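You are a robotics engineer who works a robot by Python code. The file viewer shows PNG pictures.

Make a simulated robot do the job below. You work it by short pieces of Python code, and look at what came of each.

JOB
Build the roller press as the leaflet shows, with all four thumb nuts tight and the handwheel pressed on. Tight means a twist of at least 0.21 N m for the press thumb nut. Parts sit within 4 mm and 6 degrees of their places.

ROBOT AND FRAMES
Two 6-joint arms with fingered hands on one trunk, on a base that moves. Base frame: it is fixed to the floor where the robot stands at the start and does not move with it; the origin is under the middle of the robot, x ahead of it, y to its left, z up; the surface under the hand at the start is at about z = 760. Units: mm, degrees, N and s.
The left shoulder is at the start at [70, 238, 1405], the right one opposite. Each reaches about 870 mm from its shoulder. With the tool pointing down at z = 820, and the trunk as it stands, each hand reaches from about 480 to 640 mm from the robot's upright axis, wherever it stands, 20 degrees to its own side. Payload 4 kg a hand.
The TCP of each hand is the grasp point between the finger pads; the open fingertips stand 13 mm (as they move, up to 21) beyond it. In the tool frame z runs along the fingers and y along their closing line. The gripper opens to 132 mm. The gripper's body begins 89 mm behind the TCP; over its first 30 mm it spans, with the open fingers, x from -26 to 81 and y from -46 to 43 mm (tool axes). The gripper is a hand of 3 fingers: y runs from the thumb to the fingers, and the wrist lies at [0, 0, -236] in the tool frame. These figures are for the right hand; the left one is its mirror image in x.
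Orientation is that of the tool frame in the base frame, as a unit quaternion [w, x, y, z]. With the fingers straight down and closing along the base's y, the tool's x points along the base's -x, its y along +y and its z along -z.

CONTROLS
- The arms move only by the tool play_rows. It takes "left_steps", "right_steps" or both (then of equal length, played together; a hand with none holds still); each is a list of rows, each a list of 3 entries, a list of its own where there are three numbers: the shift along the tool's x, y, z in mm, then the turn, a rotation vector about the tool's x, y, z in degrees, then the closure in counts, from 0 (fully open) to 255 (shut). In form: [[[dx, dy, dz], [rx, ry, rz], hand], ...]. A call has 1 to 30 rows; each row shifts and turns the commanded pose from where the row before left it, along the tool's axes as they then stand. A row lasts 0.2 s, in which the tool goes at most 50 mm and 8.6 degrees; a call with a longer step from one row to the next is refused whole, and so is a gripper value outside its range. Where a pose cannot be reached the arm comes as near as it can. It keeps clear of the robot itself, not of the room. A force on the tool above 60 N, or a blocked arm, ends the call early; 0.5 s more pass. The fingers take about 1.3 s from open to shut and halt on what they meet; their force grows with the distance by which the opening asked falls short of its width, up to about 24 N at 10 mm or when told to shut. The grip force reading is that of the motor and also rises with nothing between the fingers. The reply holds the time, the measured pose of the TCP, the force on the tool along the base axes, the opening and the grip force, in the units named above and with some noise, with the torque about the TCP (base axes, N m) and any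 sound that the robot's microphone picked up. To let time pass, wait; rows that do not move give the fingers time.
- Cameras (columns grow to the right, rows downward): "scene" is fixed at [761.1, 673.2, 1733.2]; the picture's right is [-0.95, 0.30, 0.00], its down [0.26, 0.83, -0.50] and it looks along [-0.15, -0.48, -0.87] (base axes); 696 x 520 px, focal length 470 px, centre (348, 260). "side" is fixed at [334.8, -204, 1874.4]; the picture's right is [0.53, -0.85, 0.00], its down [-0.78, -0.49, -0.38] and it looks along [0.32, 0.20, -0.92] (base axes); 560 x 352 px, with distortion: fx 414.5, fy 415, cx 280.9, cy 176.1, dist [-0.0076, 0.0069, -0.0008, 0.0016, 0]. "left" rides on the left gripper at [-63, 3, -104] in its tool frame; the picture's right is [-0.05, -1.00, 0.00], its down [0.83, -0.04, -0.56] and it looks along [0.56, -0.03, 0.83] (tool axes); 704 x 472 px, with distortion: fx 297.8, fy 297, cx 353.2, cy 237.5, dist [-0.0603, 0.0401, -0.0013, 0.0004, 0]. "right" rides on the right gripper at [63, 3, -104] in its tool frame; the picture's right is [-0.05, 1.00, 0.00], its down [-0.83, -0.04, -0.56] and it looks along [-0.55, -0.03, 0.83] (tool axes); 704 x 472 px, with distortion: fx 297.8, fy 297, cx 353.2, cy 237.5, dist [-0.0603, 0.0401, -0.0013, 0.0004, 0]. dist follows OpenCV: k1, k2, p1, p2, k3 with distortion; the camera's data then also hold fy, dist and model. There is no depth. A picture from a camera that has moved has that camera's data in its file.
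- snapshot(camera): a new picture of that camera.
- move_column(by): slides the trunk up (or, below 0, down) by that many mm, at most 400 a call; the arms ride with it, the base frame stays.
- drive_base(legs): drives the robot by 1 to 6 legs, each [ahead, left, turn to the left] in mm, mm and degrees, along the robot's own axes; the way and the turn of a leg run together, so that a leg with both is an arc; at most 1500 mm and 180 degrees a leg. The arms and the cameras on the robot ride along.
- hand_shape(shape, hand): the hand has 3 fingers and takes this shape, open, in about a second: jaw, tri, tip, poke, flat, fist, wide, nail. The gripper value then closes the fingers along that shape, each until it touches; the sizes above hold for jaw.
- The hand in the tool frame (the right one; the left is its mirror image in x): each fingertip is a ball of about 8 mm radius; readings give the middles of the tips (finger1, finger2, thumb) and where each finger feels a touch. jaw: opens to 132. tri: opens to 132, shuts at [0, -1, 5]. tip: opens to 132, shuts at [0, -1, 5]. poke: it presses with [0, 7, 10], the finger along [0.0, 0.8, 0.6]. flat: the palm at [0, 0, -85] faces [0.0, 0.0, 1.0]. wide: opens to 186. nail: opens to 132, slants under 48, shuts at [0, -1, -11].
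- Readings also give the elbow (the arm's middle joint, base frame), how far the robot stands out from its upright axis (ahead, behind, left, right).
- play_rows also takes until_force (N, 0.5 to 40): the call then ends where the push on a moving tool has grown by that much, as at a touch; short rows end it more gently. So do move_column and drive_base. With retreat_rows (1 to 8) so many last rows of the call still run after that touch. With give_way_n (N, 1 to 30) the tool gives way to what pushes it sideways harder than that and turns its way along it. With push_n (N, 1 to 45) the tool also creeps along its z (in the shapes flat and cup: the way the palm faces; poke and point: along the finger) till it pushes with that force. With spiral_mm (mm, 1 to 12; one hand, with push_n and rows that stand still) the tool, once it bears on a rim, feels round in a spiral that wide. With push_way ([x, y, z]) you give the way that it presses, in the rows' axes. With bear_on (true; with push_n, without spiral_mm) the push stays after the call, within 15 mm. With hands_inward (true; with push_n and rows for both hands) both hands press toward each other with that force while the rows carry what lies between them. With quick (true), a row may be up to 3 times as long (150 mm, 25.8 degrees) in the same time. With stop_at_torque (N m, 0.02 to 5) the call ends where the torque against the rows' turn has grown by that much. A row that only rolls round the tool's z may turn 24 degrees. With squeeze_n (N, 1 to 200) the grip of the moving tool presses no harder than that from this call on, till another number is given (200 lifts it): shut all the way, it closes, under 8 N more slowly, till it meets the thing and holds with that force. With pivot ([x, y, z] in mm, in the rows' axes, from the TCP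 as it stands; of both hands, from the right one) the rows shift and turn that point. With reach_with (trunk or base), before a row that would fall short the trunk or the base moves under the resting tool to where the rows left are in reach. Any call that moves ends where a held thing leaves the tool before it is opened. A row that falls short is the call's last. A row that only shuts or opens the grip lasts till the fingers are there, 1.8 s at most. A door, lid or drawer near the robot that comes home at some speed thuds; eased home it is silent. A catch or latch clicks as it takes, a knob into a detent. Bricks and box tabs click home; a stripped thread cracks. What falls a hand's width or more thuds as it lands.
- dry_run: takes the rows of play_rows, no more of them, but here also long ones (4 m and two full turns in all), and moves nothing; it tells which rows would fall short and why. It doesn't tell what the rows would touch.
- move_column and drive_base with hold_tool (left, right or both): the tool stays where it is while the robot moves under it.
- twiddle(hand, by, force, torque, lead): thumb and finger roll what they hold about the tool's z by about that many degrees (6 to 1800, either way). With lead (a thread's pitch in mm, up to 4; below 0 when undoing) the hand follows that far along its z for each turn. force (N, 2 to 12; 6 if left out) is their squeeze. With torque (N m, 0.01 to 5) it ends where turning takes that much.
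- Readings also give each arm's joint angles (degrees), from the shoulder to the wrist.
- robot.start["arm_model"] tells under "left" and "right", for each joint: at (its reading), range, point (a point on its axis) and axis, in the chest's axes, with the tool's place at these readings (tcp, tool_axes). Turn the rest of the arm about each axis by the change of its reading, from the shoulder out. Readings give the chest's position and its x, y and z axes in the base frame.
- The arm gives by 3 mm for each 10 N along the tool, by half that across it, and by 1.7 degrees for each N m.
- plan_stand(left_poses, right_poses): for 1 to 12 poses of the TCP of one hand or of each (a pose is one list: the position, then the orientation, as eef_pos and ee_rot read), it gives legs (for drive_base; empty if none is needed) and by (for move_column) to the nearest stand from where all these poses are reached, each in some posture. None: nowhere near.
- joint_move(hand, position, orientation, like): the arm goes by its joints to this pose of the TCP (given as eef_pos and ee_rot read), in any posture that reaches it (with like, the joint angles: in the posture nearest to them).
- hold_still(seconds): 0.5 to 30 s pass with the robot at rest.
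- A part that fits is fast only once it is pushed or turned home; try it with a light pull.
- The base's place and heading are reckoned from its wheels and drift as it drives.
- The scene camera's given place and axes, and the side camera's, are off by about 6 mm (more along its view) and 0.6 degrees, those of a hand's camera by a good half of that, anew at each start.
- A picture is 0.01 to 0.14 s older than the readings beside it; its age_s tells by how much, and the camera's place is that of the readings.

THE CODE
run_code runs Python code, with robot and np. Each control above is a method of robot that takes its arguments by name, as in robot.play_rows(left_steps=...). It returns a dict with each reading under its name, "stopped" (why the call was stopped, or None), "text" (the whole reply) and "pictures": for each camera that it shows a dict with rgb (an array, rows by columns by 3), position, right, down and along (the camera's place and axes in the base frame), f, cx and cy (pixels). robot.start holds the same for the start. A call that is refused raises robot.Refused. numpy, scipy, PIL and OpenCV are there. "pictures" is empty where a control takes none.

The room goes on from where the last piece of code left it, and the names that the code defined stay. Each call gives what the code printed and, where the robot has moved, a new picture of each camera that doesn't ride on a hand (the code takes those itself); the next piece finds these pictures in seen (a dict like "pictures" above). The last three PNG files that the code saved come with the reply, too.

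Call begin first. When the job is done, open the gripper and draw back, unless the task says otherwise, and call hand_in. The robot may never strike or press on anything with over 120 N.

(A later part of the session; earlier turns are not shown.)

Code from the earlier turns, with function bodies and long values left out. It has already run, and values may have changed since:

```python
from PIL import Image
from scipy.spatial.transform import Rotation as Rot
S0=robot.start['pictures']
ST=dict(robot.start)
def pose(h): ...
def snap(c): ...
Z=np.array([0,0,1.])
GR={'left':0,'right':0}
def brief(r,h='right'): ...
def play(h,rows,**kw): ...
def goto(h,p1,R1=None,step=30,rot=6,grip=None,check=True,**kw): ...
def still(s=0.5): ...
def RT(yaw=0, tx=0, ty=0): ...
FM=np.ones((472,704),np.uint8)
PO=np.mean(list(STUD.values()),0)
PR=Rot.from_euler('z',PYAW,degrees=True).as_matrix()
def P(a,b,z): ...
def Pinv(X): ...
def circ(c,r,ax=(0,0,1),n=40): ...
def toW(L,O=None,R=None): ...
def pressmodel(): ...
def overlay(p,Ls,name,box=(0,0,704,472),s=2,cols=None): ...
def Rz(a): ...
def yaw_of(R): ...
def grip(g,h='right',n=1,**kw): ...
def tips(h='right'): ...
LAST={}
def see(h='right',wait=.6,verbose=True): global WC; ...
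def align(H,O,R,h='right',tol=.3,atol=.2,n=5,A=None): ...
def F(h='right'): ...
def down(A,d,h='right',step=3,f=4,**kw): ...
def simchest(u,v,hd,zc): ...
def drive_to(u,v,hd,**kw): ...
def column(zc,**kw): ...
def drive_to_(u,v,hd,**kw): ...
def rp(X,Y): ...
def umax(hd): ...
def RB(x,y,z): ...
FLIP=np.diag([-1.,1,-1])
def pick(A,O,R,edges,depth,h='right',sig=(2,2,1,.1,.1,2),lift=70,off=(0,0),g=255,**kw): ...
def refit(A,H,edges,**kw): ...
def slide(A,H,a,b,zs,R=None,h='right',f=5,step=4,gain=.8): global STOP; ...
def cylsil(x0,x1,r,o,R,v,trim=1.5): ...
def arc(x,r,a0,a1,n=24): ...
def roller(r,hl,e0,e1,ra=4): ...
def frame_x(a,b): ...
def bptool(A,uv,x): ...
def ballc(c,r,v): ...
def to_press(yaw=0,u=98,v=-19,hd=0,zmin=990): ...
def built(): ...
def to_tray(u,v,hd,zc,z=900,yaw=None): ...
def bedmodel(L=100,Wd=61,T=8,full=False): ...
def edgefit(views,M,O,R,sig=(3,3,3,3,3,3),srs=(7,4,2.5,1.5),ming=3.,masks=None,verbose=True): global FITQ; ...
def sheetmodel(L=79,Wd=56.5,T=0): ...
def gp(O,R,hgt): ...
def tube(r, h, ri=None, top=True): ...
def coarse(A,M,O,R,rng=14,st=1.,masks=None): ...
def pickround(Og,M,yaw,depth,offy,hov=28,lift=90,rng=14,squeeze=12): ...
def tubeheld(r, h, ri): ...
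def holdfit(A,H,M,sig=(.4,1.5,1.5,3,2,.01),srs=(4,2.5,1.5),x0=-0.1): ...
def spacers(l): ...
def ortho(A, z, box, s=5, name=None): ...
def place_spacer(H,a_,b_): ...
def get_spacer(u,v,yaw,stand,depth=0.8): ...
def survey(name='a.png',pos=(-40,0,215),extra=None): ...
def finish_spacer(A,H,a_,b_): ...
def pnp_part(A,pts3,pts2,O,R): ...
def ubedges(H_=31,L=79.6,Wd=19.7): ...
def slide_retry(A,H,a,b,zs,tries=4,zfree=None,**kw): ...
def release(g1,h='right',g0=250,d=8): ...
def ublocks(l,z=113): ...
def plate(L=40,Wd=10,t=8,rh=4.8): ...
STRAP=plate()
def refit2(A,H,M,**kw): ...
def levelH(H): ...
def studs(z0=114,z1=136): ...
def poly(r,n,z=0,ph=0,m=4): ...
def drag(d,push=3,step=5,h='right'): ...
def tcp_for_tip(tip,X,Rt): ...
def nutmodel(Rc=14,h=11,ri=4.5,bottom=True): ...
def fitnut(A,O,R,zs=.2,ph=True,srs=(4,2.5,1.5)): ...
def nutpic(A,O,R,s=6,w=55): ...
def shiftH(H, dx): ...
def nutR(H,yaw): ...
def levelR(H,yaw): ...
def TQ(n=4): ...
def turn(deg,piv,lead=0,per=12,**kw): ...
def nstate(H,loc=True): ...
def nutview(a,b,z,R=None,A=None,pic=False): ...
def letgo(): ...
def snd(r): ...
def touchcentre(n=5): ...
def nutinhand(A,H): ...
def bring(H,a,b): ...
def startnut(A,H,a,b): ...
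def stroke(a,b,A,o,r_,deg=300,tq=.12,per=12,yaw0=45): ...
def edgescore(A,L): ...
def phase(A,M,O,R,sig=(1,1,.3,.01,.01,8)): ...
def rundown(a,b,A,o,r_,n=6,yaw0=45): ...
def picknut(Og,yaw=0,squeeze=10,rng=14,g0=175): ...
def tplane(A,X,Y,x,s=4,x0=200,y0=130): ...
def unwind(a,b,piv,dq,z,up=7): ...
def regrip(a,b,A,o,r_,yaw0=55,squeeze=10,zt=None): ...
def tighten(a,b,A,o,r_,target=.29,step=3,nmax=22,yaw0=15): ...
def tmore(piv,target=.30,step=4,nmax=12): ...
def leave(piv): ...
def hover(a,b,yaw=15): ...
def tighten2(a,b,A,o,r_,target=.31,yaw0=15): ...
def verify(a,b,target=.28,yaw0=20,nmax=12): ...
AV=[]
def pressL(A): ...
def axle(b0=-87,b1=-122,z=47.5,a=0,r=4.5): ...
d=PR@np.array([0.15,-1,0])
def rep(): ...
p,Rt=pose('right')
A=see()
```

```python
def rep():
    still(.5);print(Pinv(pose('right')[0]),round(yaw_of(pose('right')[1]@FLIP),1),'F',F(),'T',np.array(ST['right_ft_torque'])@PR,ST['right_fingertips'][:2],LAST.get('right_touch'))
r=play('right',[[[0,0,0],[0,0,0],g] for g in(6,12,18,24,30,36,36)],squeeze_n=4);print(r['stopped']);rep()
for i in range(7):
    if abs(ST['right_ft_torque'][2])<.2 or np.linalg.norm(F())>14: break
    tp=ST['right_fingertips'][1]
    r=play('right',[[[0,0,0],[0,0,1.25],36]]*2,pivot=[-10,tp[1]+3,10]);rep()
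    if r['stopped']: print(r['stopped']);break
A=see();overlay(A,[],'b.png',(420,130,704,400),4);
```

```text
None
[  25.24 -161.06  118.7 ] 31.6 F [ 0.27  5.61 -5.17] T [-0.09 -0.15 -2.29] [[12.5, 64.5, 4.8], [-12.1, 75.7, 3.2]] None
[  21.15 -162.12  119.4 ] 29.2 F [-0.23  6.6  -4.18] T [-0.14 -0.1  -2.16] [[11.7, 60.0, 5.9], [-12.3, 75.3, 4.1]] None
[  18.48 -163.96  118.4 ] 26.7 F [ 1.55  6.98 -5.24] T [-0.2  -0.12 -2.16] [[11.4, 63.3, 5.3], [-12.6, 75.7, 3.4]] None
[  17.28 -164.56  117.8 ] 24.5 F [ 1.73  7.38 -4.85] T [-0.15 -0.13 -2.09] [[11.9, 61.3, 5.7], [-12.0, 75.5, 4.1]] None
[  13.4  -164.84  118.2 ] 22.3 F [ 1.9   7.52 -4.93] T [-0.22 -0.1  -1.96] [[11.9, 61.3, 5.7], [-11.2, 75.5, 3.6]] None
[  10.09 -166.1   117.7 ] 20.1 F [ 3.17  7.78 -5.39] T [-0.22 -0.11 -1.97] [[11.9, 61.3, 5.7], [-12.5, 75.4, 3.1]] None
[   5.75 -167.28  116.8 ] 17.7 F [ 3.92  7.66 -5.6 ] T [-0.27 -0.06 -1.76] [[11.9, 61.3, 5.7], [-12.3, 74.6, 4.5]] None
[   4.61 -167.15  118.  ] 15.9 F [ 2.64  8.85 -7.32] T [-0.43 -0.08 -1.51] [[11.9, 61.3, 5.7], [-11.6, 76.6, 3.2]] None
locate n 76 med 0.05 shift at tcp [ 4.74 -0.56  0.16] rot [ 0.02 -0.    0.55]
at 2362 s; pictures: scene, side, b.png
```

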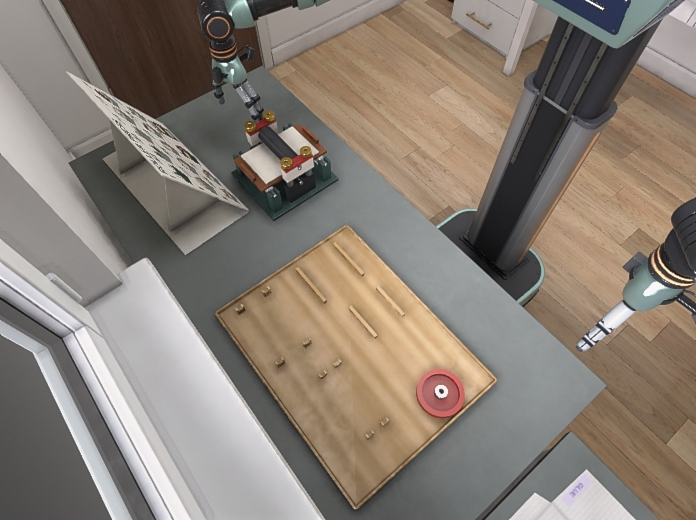

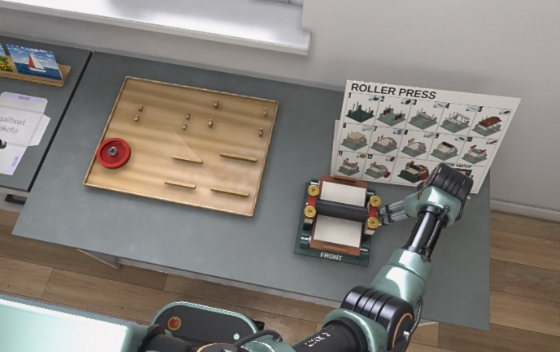

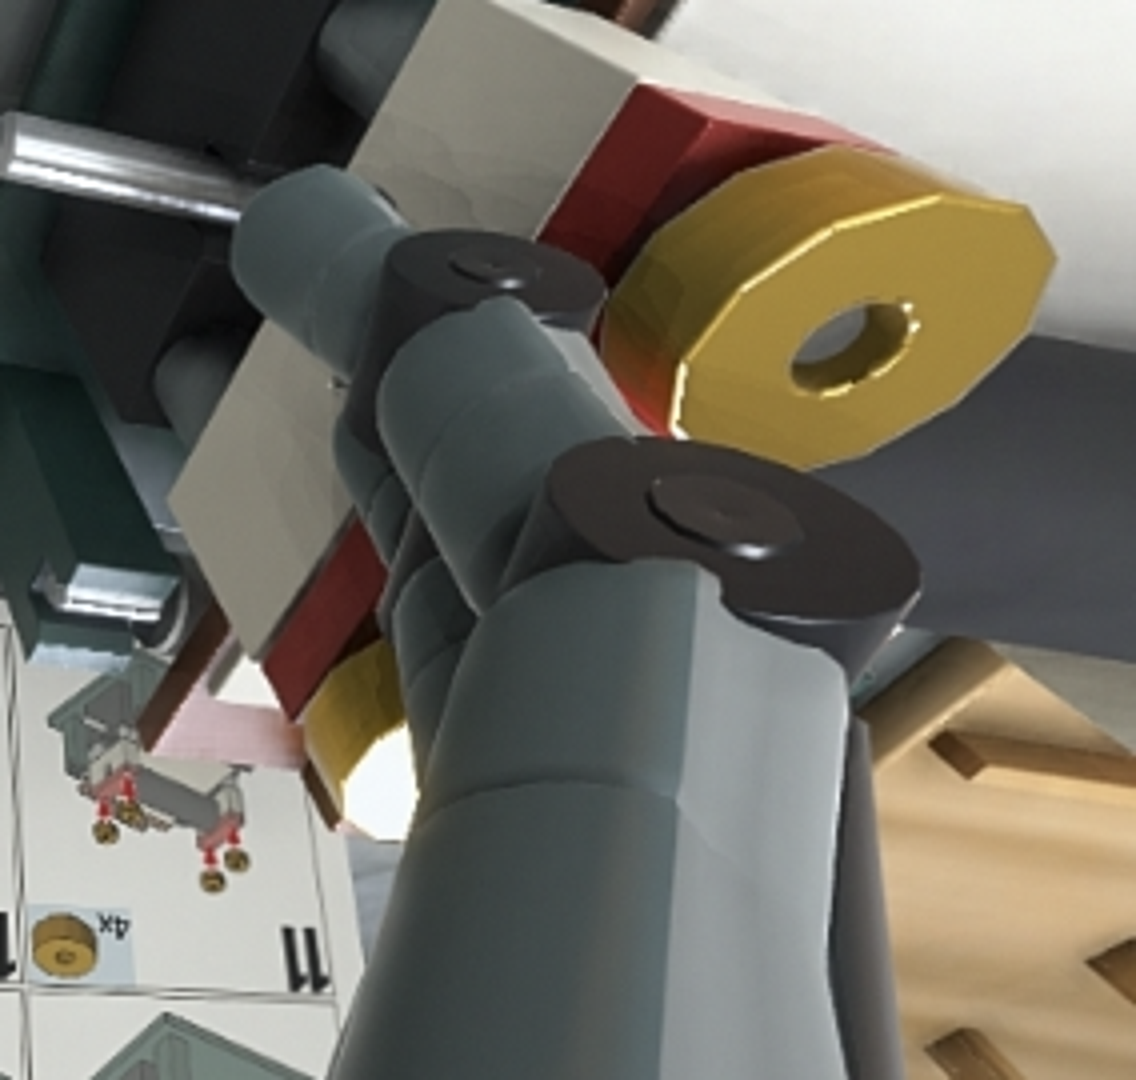

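```python
for i in range(8):
    if abs(ST['right_ft_torque'][2])<.2 and np.linalg.norm(F())<1.5 or np.linalg.norm(F())>16: break
    tp=ST['right_fingertips'][1];p,Rt=pose('right');d=Rt.T@(PR@((F()-[0,4,-3])*.12))
    r=play('right',[[[float(x) for x in d/2],[0,0,1.25],36]]*2,pivot=[-11,tp[1]+3,10]);rep()
    if r['stopped']: print(r['stopped']);break
A=see();overlay(A,[],'b.png',(420,130,704,400),4);
```

```text
[  -0.85 -167.34  116.1 ] 13.5 F [ 3.23  8.27 -7.19] T [-0.41 -0.04 -1.33] [[11.9, 61.3, 5.7], [-12.7, 75.3, 3.2]] [None, [-7.8, 81.8, 10.3], None]
[  -2.68 -166.82  116.5 ] 11.5 F [ 2.96  6.93 -5.44] T [-0.3  -0.03 -1.16] [[11.9, 61.3, 5.7], [-12.7, 75.3, 3.2]] None
[  -5.78 -167.84  117.4 ] 9.2 F [ 2.84  6.66 -3.73] T [-0.02 -0.02 -0.92] [[11.9, 61.3, 5.7], [-12.7, 76.5, 2.7]] [None, [-7.5, 82.9, 9.9], None]
[  -8.96 -167.98  115.6 ] 7.3 F [ 1.44  6.02 -3.21] T [-0.19  0.03 -0.7 ] [[11.9, 61.3, 5.7], [-12.7, 76.5, 2.7]] None
[ -13.29 -167.76  116.4 ] 5.0 F [ 2.52  5.09 -3.85] T [-0.11 -0.01 -0.54] [[11.9, 61.3, 5.7], [-12.7, 76.5, 2.7]] [None, [-6.7, 83.0, 10.8], None]
[ -15.85 -167.17  116.5 ] 2.9 F [ 2.7   5.29 -3.88] T [-0.14  0.01 -0.37] [[11.9, 61.3, 5.7], [-12.7, 76.5, 2.7]] [None, [-7.0, 82.3, 9.1], None]
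[ -17.54 -167.35  116.  ] 0.9 F [ 2.74  4.73 -3.76] T [-0.17  0.06 -0.11] [[11.9, 61.3, 5.7], [-12.7, 76.5, 2.7]] None
[ -22.81 -167.08  116.3 ] -1.0 F [ 3.47  4.89 -1.96] T [0.01 0.02 0.1 ] [[11.9, 61.3, 5.7], [-12.7, 76.5, 2.7]] [None, [-5.1, 81.6, 8.2], None]
locate n 72 med 0.05 shift at tcp [ 6.73 -0.86  0.28] rot [-0.01  0.09  0.5 ]
at 2374 s; pictures: scene, side, b.png
```

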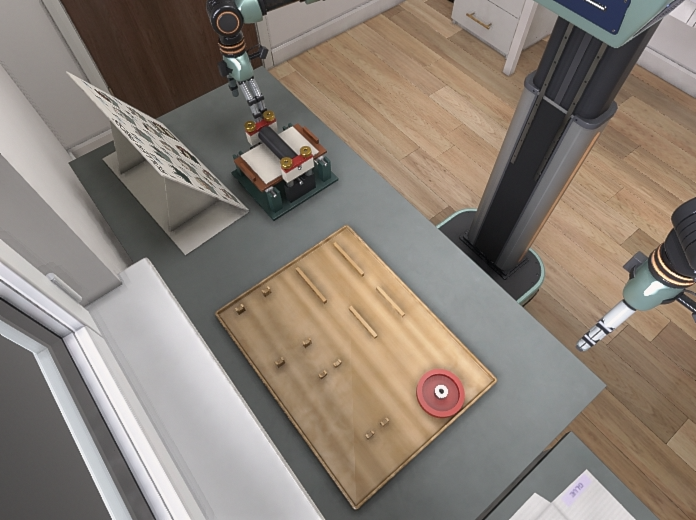

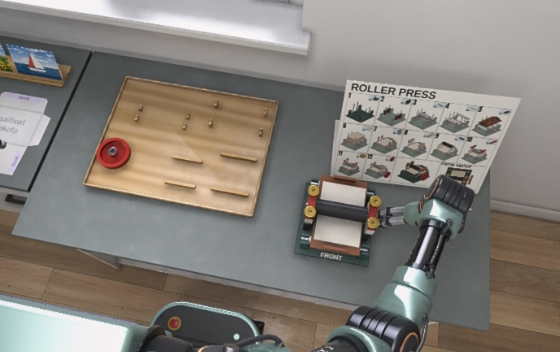

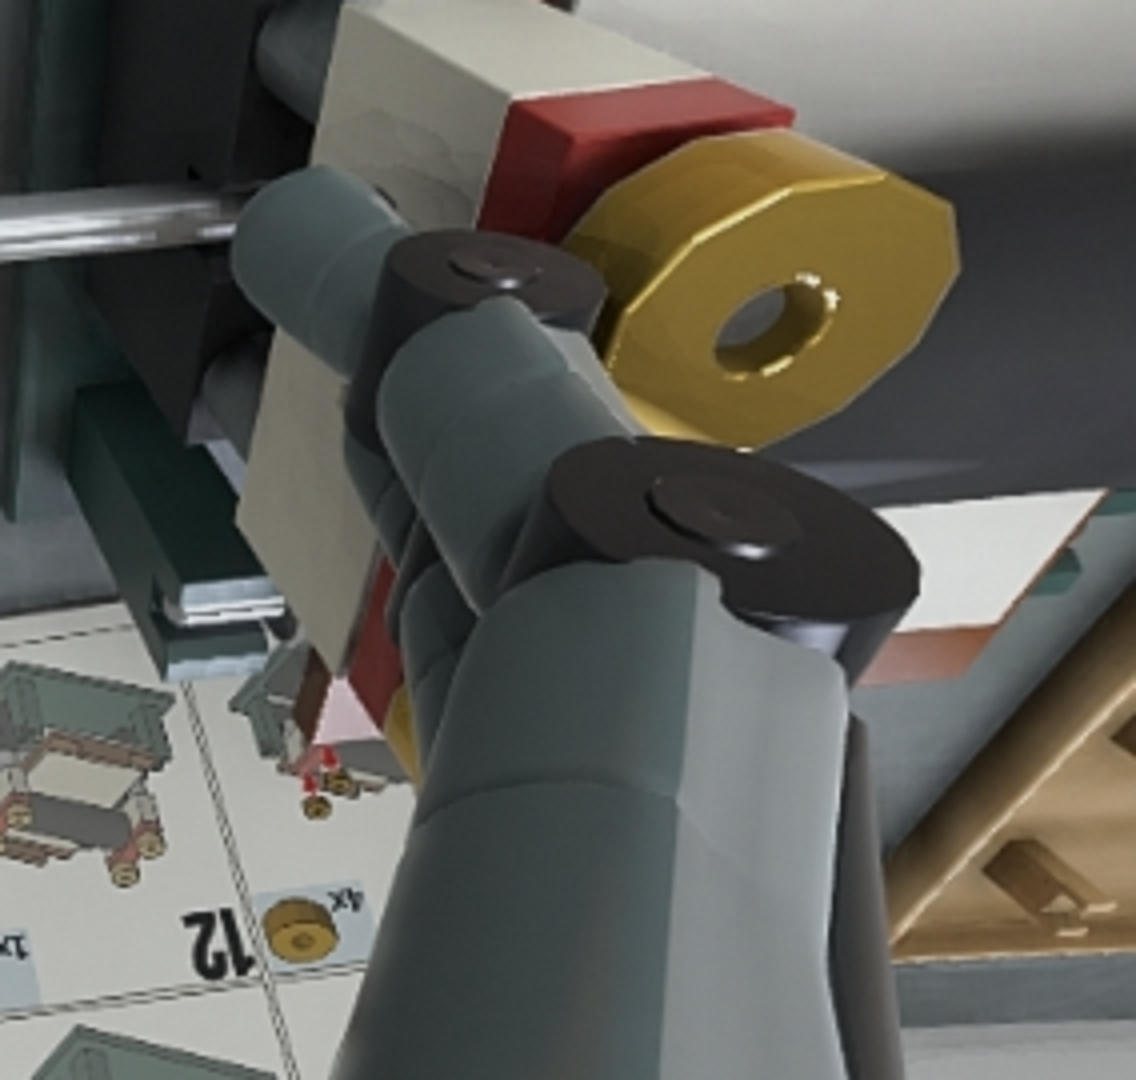

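```python
p,Rt=pose('right')
r=play('right',[[[float(x) for x in Rt.T@(PR@np.array([.4,0,0]))],[0,0,0],36]]);rep()
for i in range(8):
    d=Rt.T@(PR@np.array([F()[0]*.1,-.3,1.0]))
    r=play('right',[[[float(x) for x in d],[0,0,0],36]]*1);rep()
    if r['stopped'] or np.linalg.norm(F())>16 or np.linalg.norm(F())<1.2: print(r['stopped']);break
A=see();overlay(A,[],'b.png',(420,130,704,400),4);
```

```text
[ -22.76 -167.21  116.7 ] -1.2 F [ 2.7   4.24 -2.99] T [-0.03  0.02  0.15] [[11.9, 61.3, 5.7], [-11.8, 76.5, 3.4]] [None, [-5.3, 80.8, 8.6], None]
[ -22.87 -166.95  117.  ] -1.2 F [ 2.32  3.51 -2.95] T [-0.05  0.06  0.13] [[11.9, 61.3, 5.7], [-11.8, 76.5, 3.4]] [None, [-5.8, 79.5, 9.0], None]
[ -21.7  -168.06  117.9 ] -1.2 F [ 1.59  4.42 -5.21] T [-0.17  0.04  0.22] [[11.9, 61.3, 5.7], [-11.8, 76.5, 3.4]] None
[ -21.74 -168.16  118.2 ] -1.0 F [ 1.38  4.93 -5.18] T [-0.18  0.05  0.19] [[11.9, 61.3, 5.7], [-11.8, 76.5, 3.4]] None
[ -21.07 -167.56  118.3 ] -0.9 F [ 0.57  5.79 -6.65] T [-0.28  0.11  0.28] [[11.9, 61.3, 5.7], [-11.8, 76.5, 3.4]] None
[ -21.25 -166.95  118.8 ] -1.0 F [ 0.78  6.41 -8.85] T [-0.45  0.12  0.24] [[11.9, 61.3, 5.7], [-12.1, 75.5, 4.0]] None
[ -22.96 -167.45  118.9 ] -1.0 F [ 1.47  6.74 -9.22] T [-0.47  0.1   0.22] [[11.9, 61.3, 5.7], [-12.1, 75.5, 4.0]] None
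[ -22.92 -167.9   119.  ] -0.9 F [  0.5    8.6  -11.24] T [-0.59  0.18  0.28] [[11.9, 61.3, 5.7], [-12.0, 76.4, 2.7]] None
[ -22.89 -167.8   118.9 ] -0.9 F [  0.55   8.42 -10.97] T [-0.8   0.18  0.33] [[11.9, 61.3, 5.7], [-11.9, 76.4, 3.7]] [None, [-7.4, 81.4, 9.7], None]
locate n 77 med 0.05 shift at tcp [ 6.64 -0.56  0.76] rot [ 0.04 -0.01  0.58]
at 2382 s; pictures: scene, side, b.png
```

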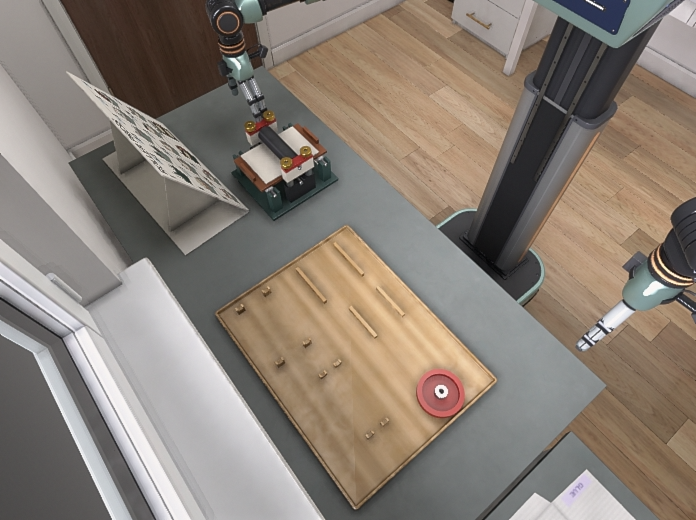

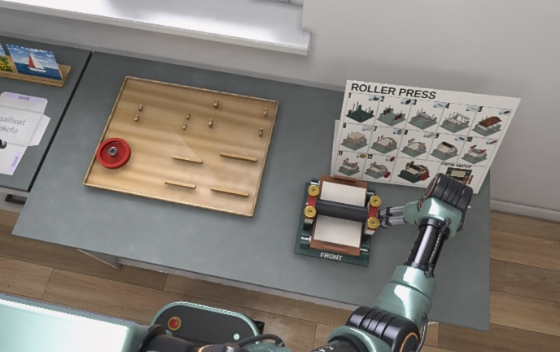

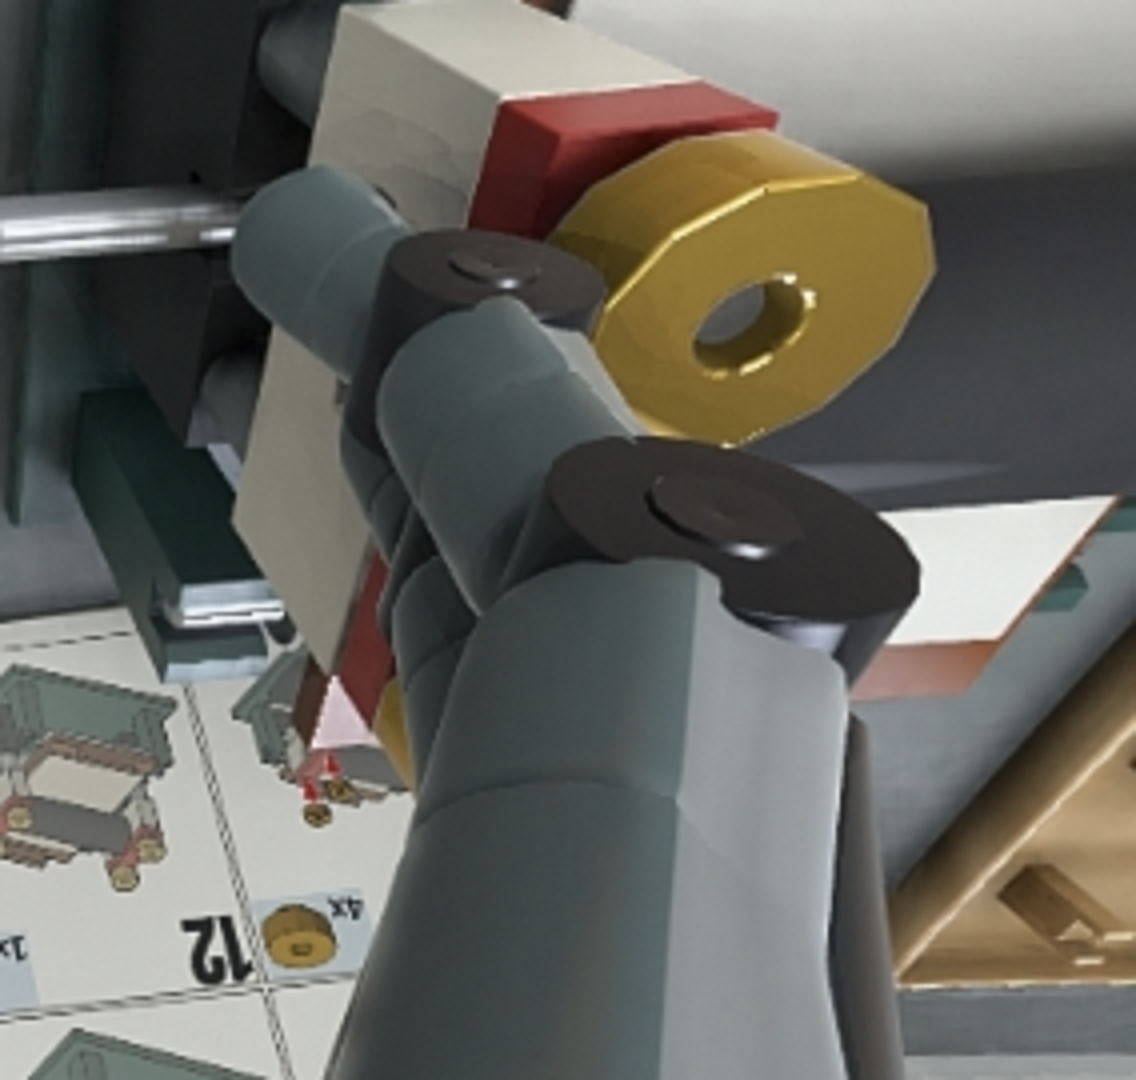

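```python
p,Rt=pose('right')
r=play('right',[[[float(x) for x in Rt.T@(PR@np.array([0,.4,-1.2]))],[0,0,0],36]]*4);rep()
r=play('right',[[[0,0,0],[0,0,0],g] for g in range(44,150,12)]+[[[0,0,0],[0,0,0],150]]*2,squeeze_n=3);print(r['stopped']);rep()
A=see();overlay(A,[],'b.png',(460,170,600,310),8);overlay(A,pressL(A),'a.png');
```

```text
[ -22.18 -167.65  117.1 ] -0.9 F [ 0.27  3.51 -3.95] T [-0.13  0.06  0.32] [[11.9, 61.3, 5.7], [-11.9, 75.9, 4.8]] None
None
[ -23.15 -168.99  117.9 ] -1.1 F [ 1.04  5.58 -7.96] T [-0.29  0.11  0.21] [[11.7, 33.0, 5.3], [-12.0, 75.7, 3.1]] [None, [-6.5, 81.5, 8.9], None]
locate n 63 med 0.06 shift at tcp [ 5.39 -0.61 -0.01] rot [0.1  0.04 0.51]
at 2437 s; pictures: scene, side, b.png, a.png
```

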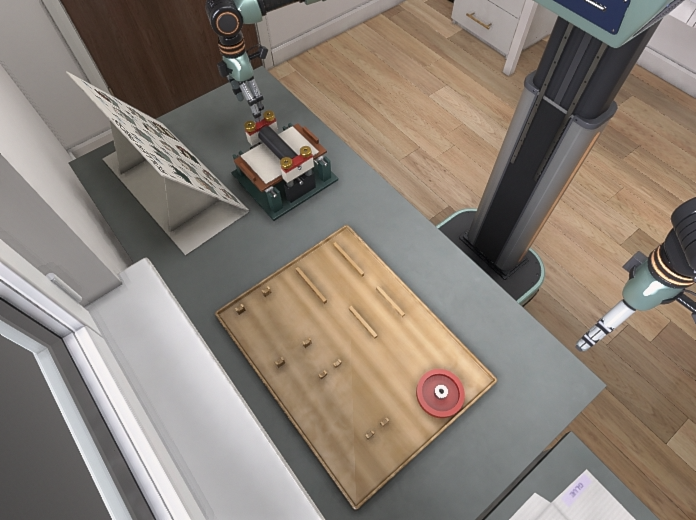

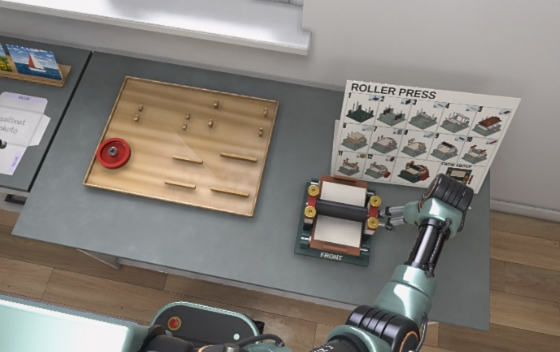

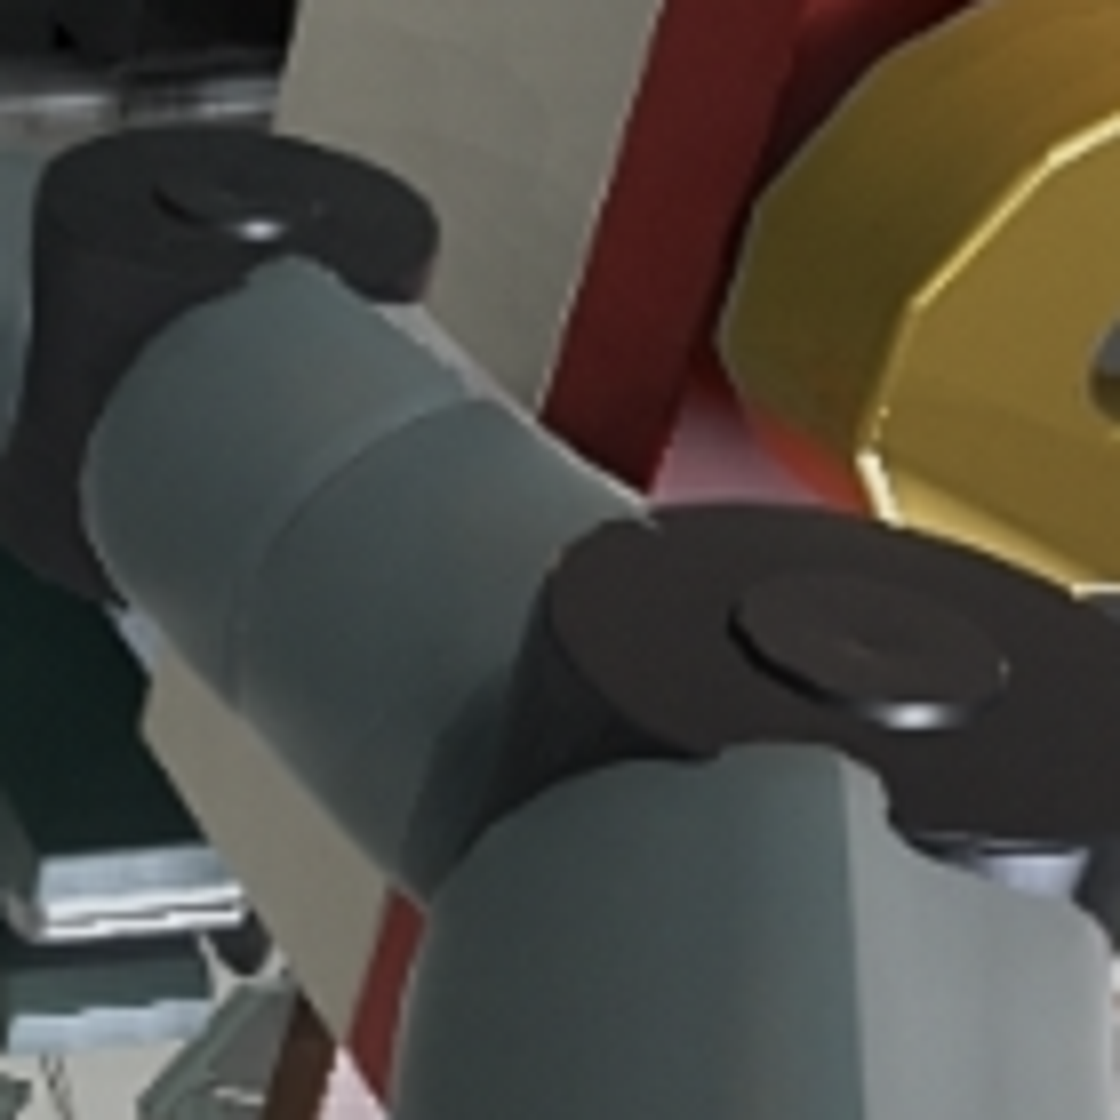

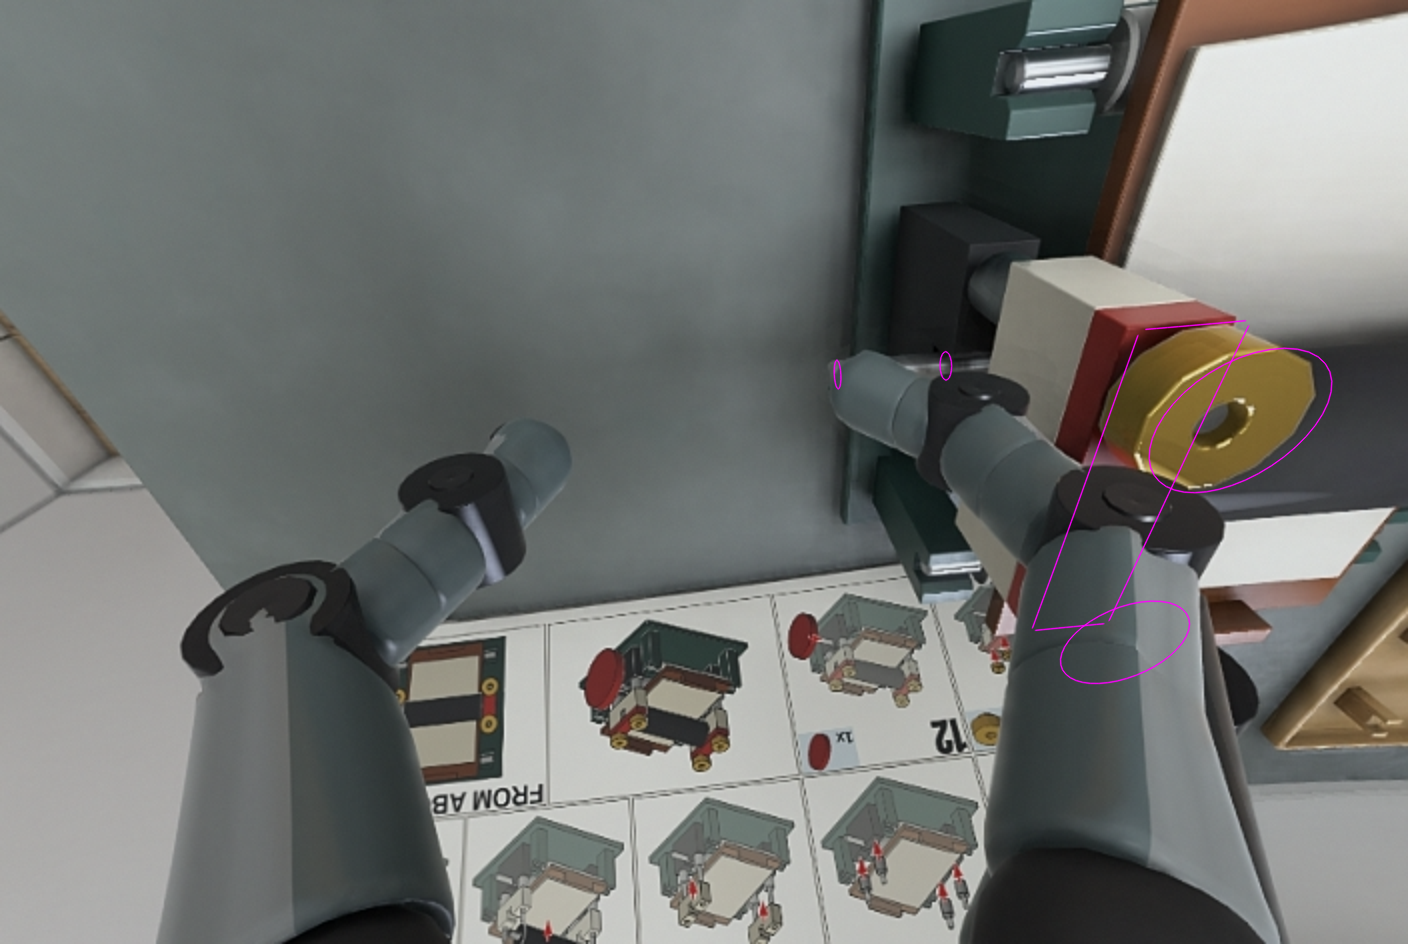

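```python
L=toW(pressmodel())+ublocks() if 0 else None
```

```text
at 2437 s; pictures: none, as the robot has not moved
```

```python
a=overlay(AV[1],built()+ublocks([-77])+pressL(AV[1]),None,(400,0,680,320),3)
b=overlay(A,built()+ublocks([-77])+pressL(A),None,(400,0,680,320),3)
Image.fromarray(np.hstack([a,b])).save('a.png')
s0=S0['pictures']['scene']['rgb'] if isinstance(S0,dict) and 'pictures' in S0 else None
s1=snap('scene')['rgb']
if s0 is not None: Image.fromarray(np.hstack([s0[100:240,210:360],s1[100:240,210:360]])).resize((1800,840),Image.BICUBIC).save('b.png')
```

```text
at 2439 s; pictures: a.png
```

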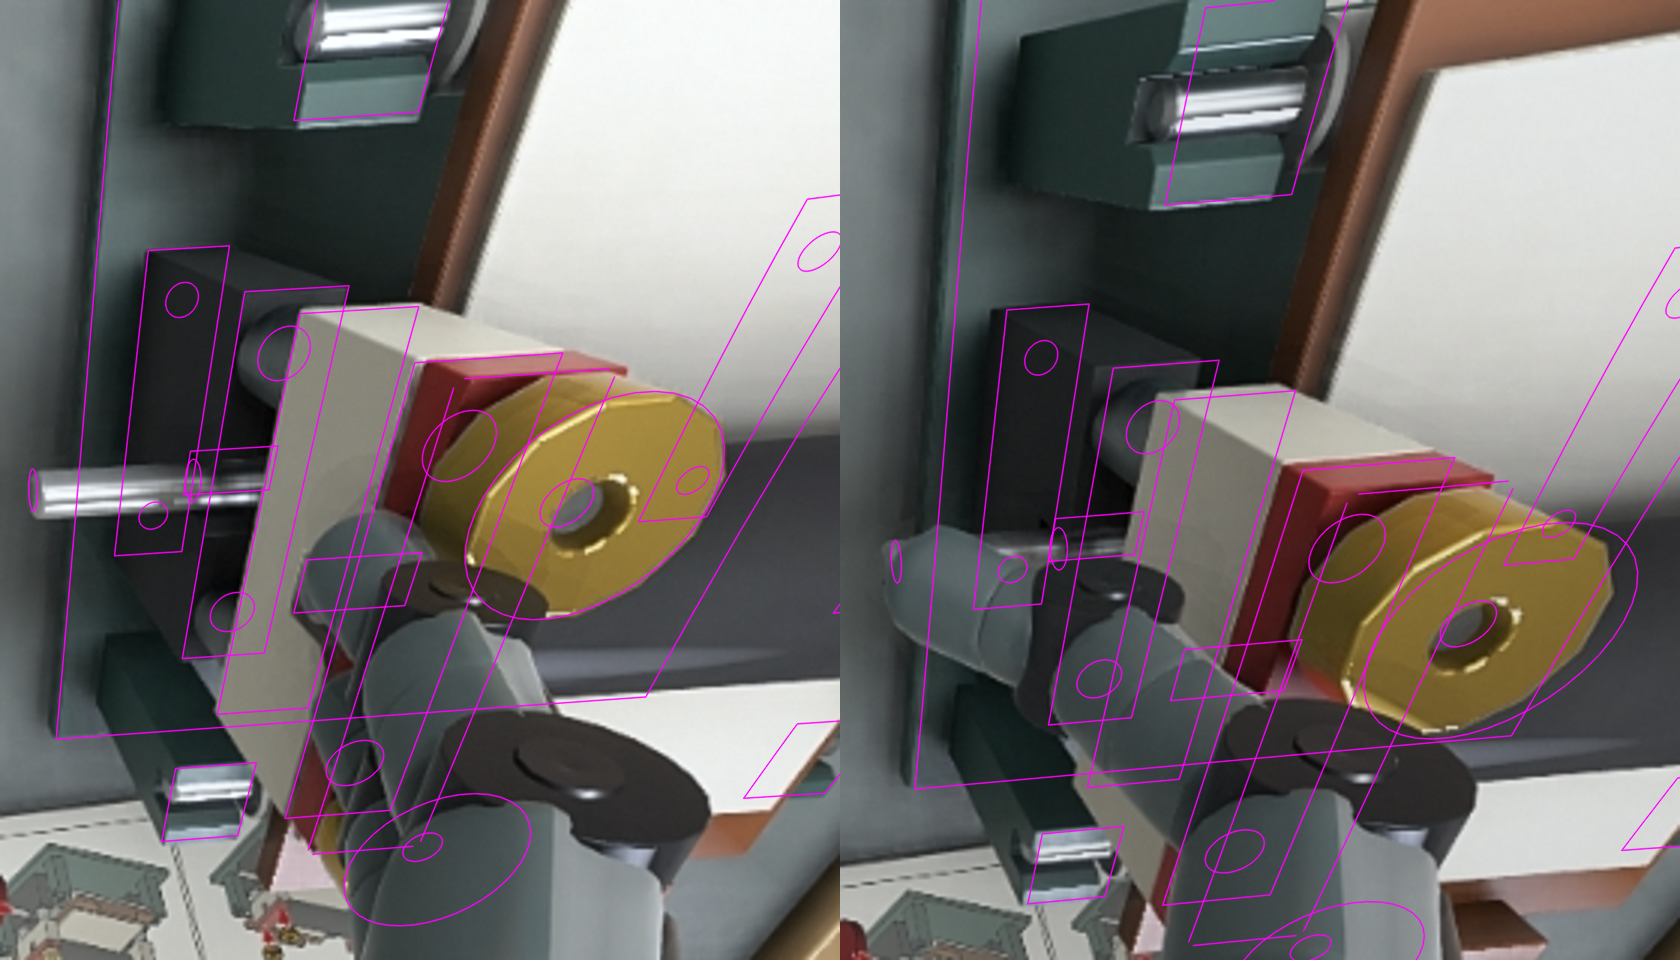

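```python
def tipw():
    p,Rt=pose('right');return Pinv(p+Rt@np.array(ST['right_fingertips'][1]))
def rep():
    still(.5);print('tip',tipw(),'tilt',np.degrees(Rot.from_matrix(pose('right')[1]@RT(0).T).as_rotvec())@PR,'F',F(),'T',np.array(ST['right_ft_torque'])@PR,ST['right_fingertips'][1],LAST.get('right_touch'))
def rock(rv,Fd=(0,3,-9),n=2,gain=.12):
    p,Rt=pose('right');d=Rt.T@(PR@((F()-np.array(Fd))*[gain,gain,gain*2]));d*=min(1,2/np.linalg.norm(d))
    tp=ST['right_fingertips'][1]
    r=play('right',[[[float(x) for x in d/n],[float(x/n) for x in rv],GR['right']]]*n,pivot=[-12,float(tp[1]+5),3]);rep();return r
def free(): return ST['right_fingertips'][1][1]<70 or np.linalg.norm(F())<1
rep()
for rv in[(0,3,0)]*3+[(0,-3,0)]*4:
    r=rock(rv)
    if r['stopped'] or free() or np.linalg.norm(F())>18 or np.abs(ST['right_ft_torque']).max()>1.8: print(r['stopped']);break
```

```text
tip [ -8.84 -93.19 118.22] tilt [ 2.29 -0.8  -1.26] F [ 0.14  6.06 -6.7 ] T [-0.27  0.09  0.2 ] [-12.1, 75.8, 2.8] None
tip [ -9.45 -91.79 117.67] tilt [ 2.08  2.28 -1.24] F [ 0.48  5.79 -7.35] T [-0.2   0.11  0.13] [-12.5, 75.0, 3.3] [None, [-7.5, 81.0, 8.9], None]
tip [ -7.57 -93.3  117.4 ] tilt [ 2.18  5.18 -1.36] F [-0.38  6.06 -9.49] T [-0.34  0.12  0.14] [-12.5, 75.0, 3.3] None
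tip [ -7.62 -93.21 117.35] tilt [ 2.38  8.54 -1.43] F [ 0.91  5.97 -8.91] T [-0.3   0.13  0.09] [-12.5, 75.0, 3.3] [None, [-7.3, 82.0, 10.1], None]
tip [ -8.23 -94.11 117.9 ] tilt [ 2.43  5.25 -1.36] F [ 0.34  5.12 -8.31] T [-0.23  0.11  0.13] [-12.0, 73.8, 3.0] [None, [-7.0, 81.7, 10.0], None]
tip [ -7.9  -91.99 118.17] tilt [ 2.13  2.5  -1.24] F [-0.43  5.15 -7.87] T [-0.22  0.09  0.2 ] [-12.8, 75.2, 3.1] None
tip [ -8.45 -92.79 117.93] tilt [ 2.32 -0.69 -1.24] F [-0.53  5.38 -9.52] T [-0.36  0.1   0.3 ] [-12.2, 73.6, 3.9] [None, [-7.4, 80.4, 9.7], None]
tip [ -8.31 -92.15 117.57] tilt [ 2.33 -3.61 -1.36] F [ 0.18  5.43 -8.93] T [-0.32  0.11  0.23] [-11.8, 74.7, 4.0] None
at 2455 s; pictures: scene, side
```

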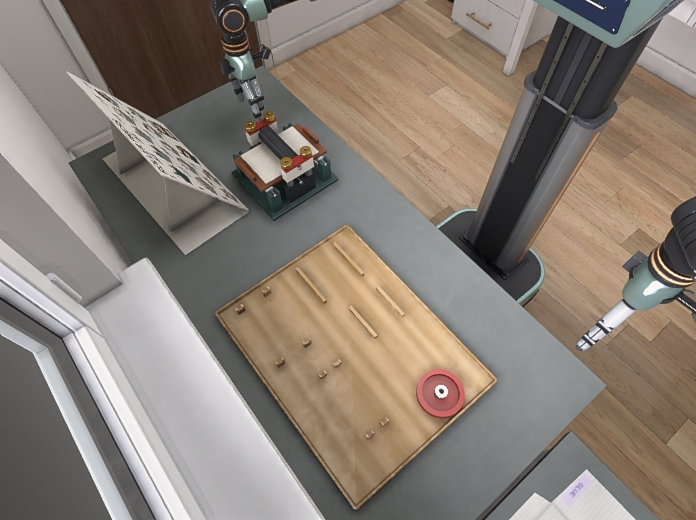

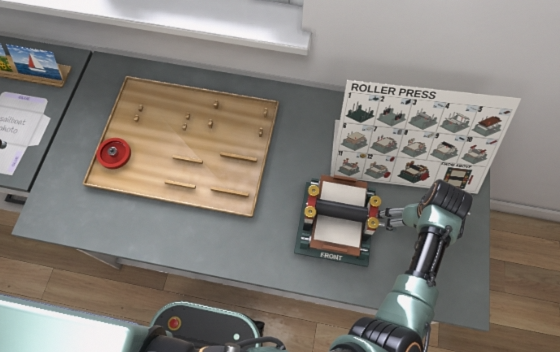

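```python
def couple():
    p,Rt=pose('right');r=(Rt@np.array([-12,ST['right_fingertips'][1][1]+5,5.]))@PR/1000
    return np.array(ST['right_ft_torque'])@PR-np.cross(r,F())
r=rock((0,3,0),Fd=(0,3,0))
for i in range(3): r=rock((0,0,0),Fd=(0,3,8));print('   couple',couple())
for i in range(6):
    r=rock((3,0,0),Fd=(0,3,10));print('   couple',couple())
    if r['stopped'] or ST['right_fingertips'][1][1]<66 or np.linalg.norm(F())>25 or np.abs(couple()).max()>2.2: print(r['stopped']);break
A=see();overlay(A,built()+ublocks([-77])+pressL(A),'a.png');
```

```text
tip [ -7.52 -92.77 118.06] tilt [ 2.48 -1.07 -1.38] F [ 0.38  4.23 -5.77] T [-0.15  0.05  0.2 ] [-12.5, 74.2, 3.1] [None, [-6.5, 80.6, 9.8], None]
tip [ -7.79 -93.64 117.83] tilt [ 2.59 -1.09 -1.38] F [-0.33  3.39 -3.31] T [0.09 0.04 0.25] [-11.8, 75.0, 2.7] [None, [-5.7, 80.8, 8.9], None]
   couple [ 0.35 -0.01  0.17]
tip [ -8.44 -92.64 118.02] tilt [ 3.28 -1.11 -1.49] F [-0.88  0.61  0.78] T [ 0.38 -0.01  0.21] [-12.0, 76.2, 2.4] None
   couple [ 0.32 -0.    0.13]
tip [ -8.16 -92.76 117.27] tilt [ 3.35 -1.36 -1.49] F [-1.07  1.32  2.79] T [ 0.44 -0.05  0.25] [-12.0, 76.2, 2.4] None
   couple [ 0.22 -0.01  0.14]
tip [ -8.21 -91.91 117.54] tilt [ 1.2  -1.05 -1.72] F [-0.25  0.27  4.45] T [ 0.69 -0.09  0.19] [-12.0, 76.4, 2.1] [None, [-7.2, 82.8, 8.9], None]
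   couple [ 0.33 -0.03  0.17]
tip [ -8.66 -92.83 116.57] tilt [-2.29 -0.95 -1.49] F [ 2.18 -1.02  4.92] T [ 0.47 -0.03  0.11] [-11.1, 76.5, 2.6] [None, [-6.7, 83.3, 8.9], None]
   couple [0.08 0.06 0.3 ]
tip [ -7.95 -93.22 114.45] tilt [-5.12 -1.1  -1.58] F [ 3.01 -3.66  3.63] T [ 0.8  -0.06  0.29] [-11.1, 76.5, 2.6] [None, [-7.8, 80.5, 6.8], None]
   couple [0.56 0.03 0.59]
tip [ -6.93 -95.02 113.95] tilt [-8.03 -1.   -1.43] F [ 2.34 -2.24  3.81] T [0.85 0.02 0.37] [-11.7, 76.2, 3.0] [None, [-6.6, 82.8, 6.5], None]
   couple [0.58 0.11 0.59]
tip [  -7.98 -134.68  115.01] tilt [-12.34  -0.86  -1.84] F [ 0.22 -0.1  -0.25] T [-0.01 -0.01 -0.01] [-11.7, 35.8, 4.8] None
   couple [-0.   -0.01 -0.  ]
None
locate n 82 med 0.05 shift at tcp [ 4.82 -1.85  0.01] rot [-0.04 -0.01  0.56]
at 2474 s; pictures: scene, side, a.png
```

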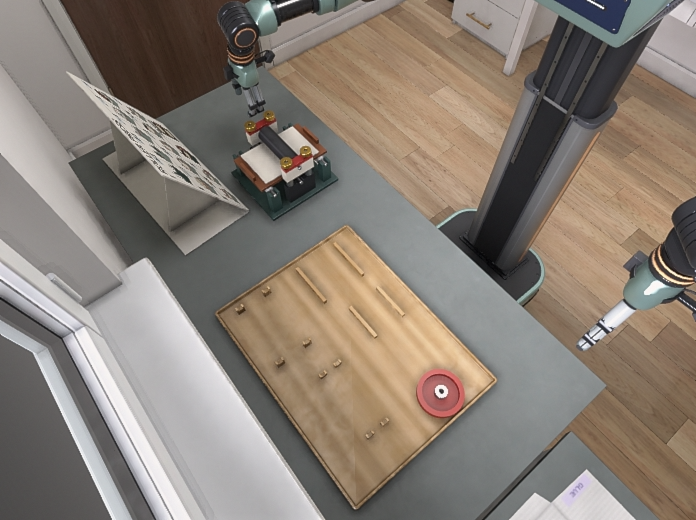

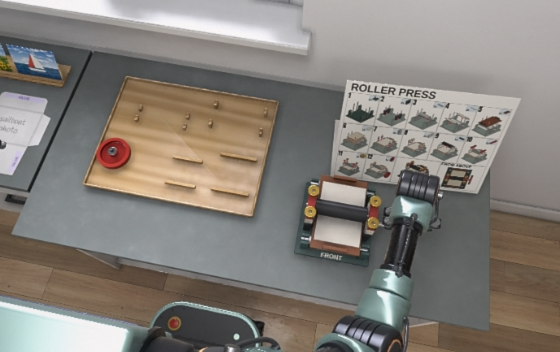

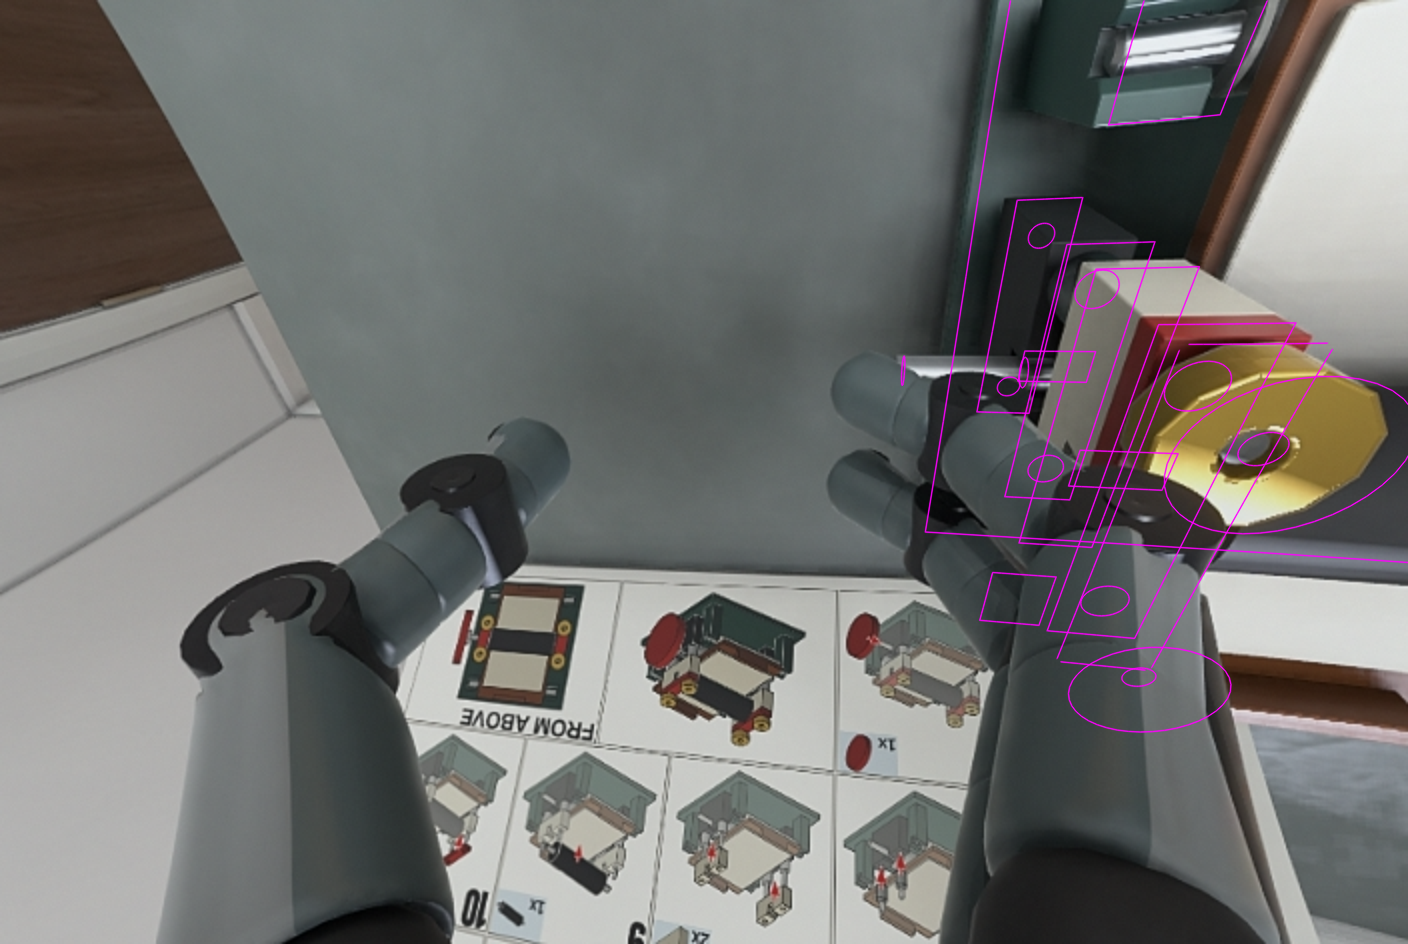

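```python
p,Rt=pose('right');r=goto('right',p+PR@np.array([0,-20,0]),Rt,step=5,until_force=4);assert not r['stopped']
p,Rt=pose('right');r=goto('right',p+Z*85,RT(0),step=10,rot=3,until_force=4);assert not r['stopped']
r=grip(0,n=2,squeeze_n=200);tips()
column(1450,hold_tool='right')
CV2=[]
for pos,yaw in(((-40,0,215),0),((0,-110,200),0),((0,110,200),0),((0,-60,200),60),((0,60,200),-90)):
    r=goto('right',P(*pos),RT(yaw),rot=8,step=25);assert not r['stopped'];CV2.append(see())
def baseedges(o,R,v):
    c=R.T@(v['position']-o);L=[]
    for sa in(-1,1):
        for sb in(-1,1):
            if np.hypot(c[0]-28*sa,c[1]-77*sb)<170: L.append(circ((28*sa,77*sb,138),13.6,n=36));L.append(circ((28*sa,77*sb,138),4.5,n=12))
    return L
for A in CV2:
    o,r_=edgefit(A,baseedges,P(-1,-3,0),PR,sig=(3,3,.2,.05,.05,1),srs=(7,4,2.5,1.5),masks=FM,verbose=False);print(Pinv(o),round(yaw_of(r_)-yaw_of(PR),2),FITQ)
O1,R1=edgefit(CV2,baseedges,P(-1,-3,0),PR,sig=(3,3,.2,.05,.05,1),srs=(7,4,2.5,1.5),masks=FM);print(Pinv(O1),yaw_of(R1)-yaw_of(PR))
PO_old,PR_old=PO.copy(),PR.copy()
PO=np.array([O1[0],O1[1],PO[2]]);PR=Rz(np.degrees(np.arctan2(R1[1,0],R1[0,0])))
overlay(CV2[1],built()+ublocks([-77,77])+pressL(CV2[1]),'a.png');overlay(CV2[3],built()+ublocks([-77,77])+pressL(CV2[3]),'b.png');
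```

```text
132.0 0.0 [[11.9, 74.3, 5.0], [-11.9, 74.1, 4.5], [-0.6, -74.5, 3.6]] {}
locate n 106 med 0.05 shift at tcp [ 4.13 -2.14 -0.04] rot [0.08 0.07 0.45]
locate n 126 med 0.05 shift at tcp [4.82 0.33 1.41] rot [0.04 0.01 0.52]
locate n 68 med 0.05 shift at tcp [ 3.07 -0.57  0.25] rot [0.05 0.09 0.58]
locate n 53 med 0.06 shift at tcp [ 4.65  0.34 -0.23] rot [-0.04 -0.04  0.61]
locate n 53 med 0.07 shift at tcp [ 2.89 -0.56 -1.52] rot [-0.07 -0.03  0.54]
[-1.19 -2.94 -0.27] 0.27 (196, 0.27420468405278187)
[-1.08 -2.99 -0.05] 0.18 (92, 0.2541340400095624)
[-1.18 -3.05 -0.01] 0.35 (99, 0.28905939100770256)
[-0.93 -2.85 -0.04] -0.12 (98, 0.2642287458364439)
[-0.89 -3.43 -0.06] 0.36 (98, 0.2728485249531525)
fit [-0.22 -0.03 -0.21  0.    0.01  0.2 ] n 580 med 0.29
[-1.22 -3.03 -0.21] 0.20249029734122104
at 2497 s; pictures: scene, side, a.png, b.png
```

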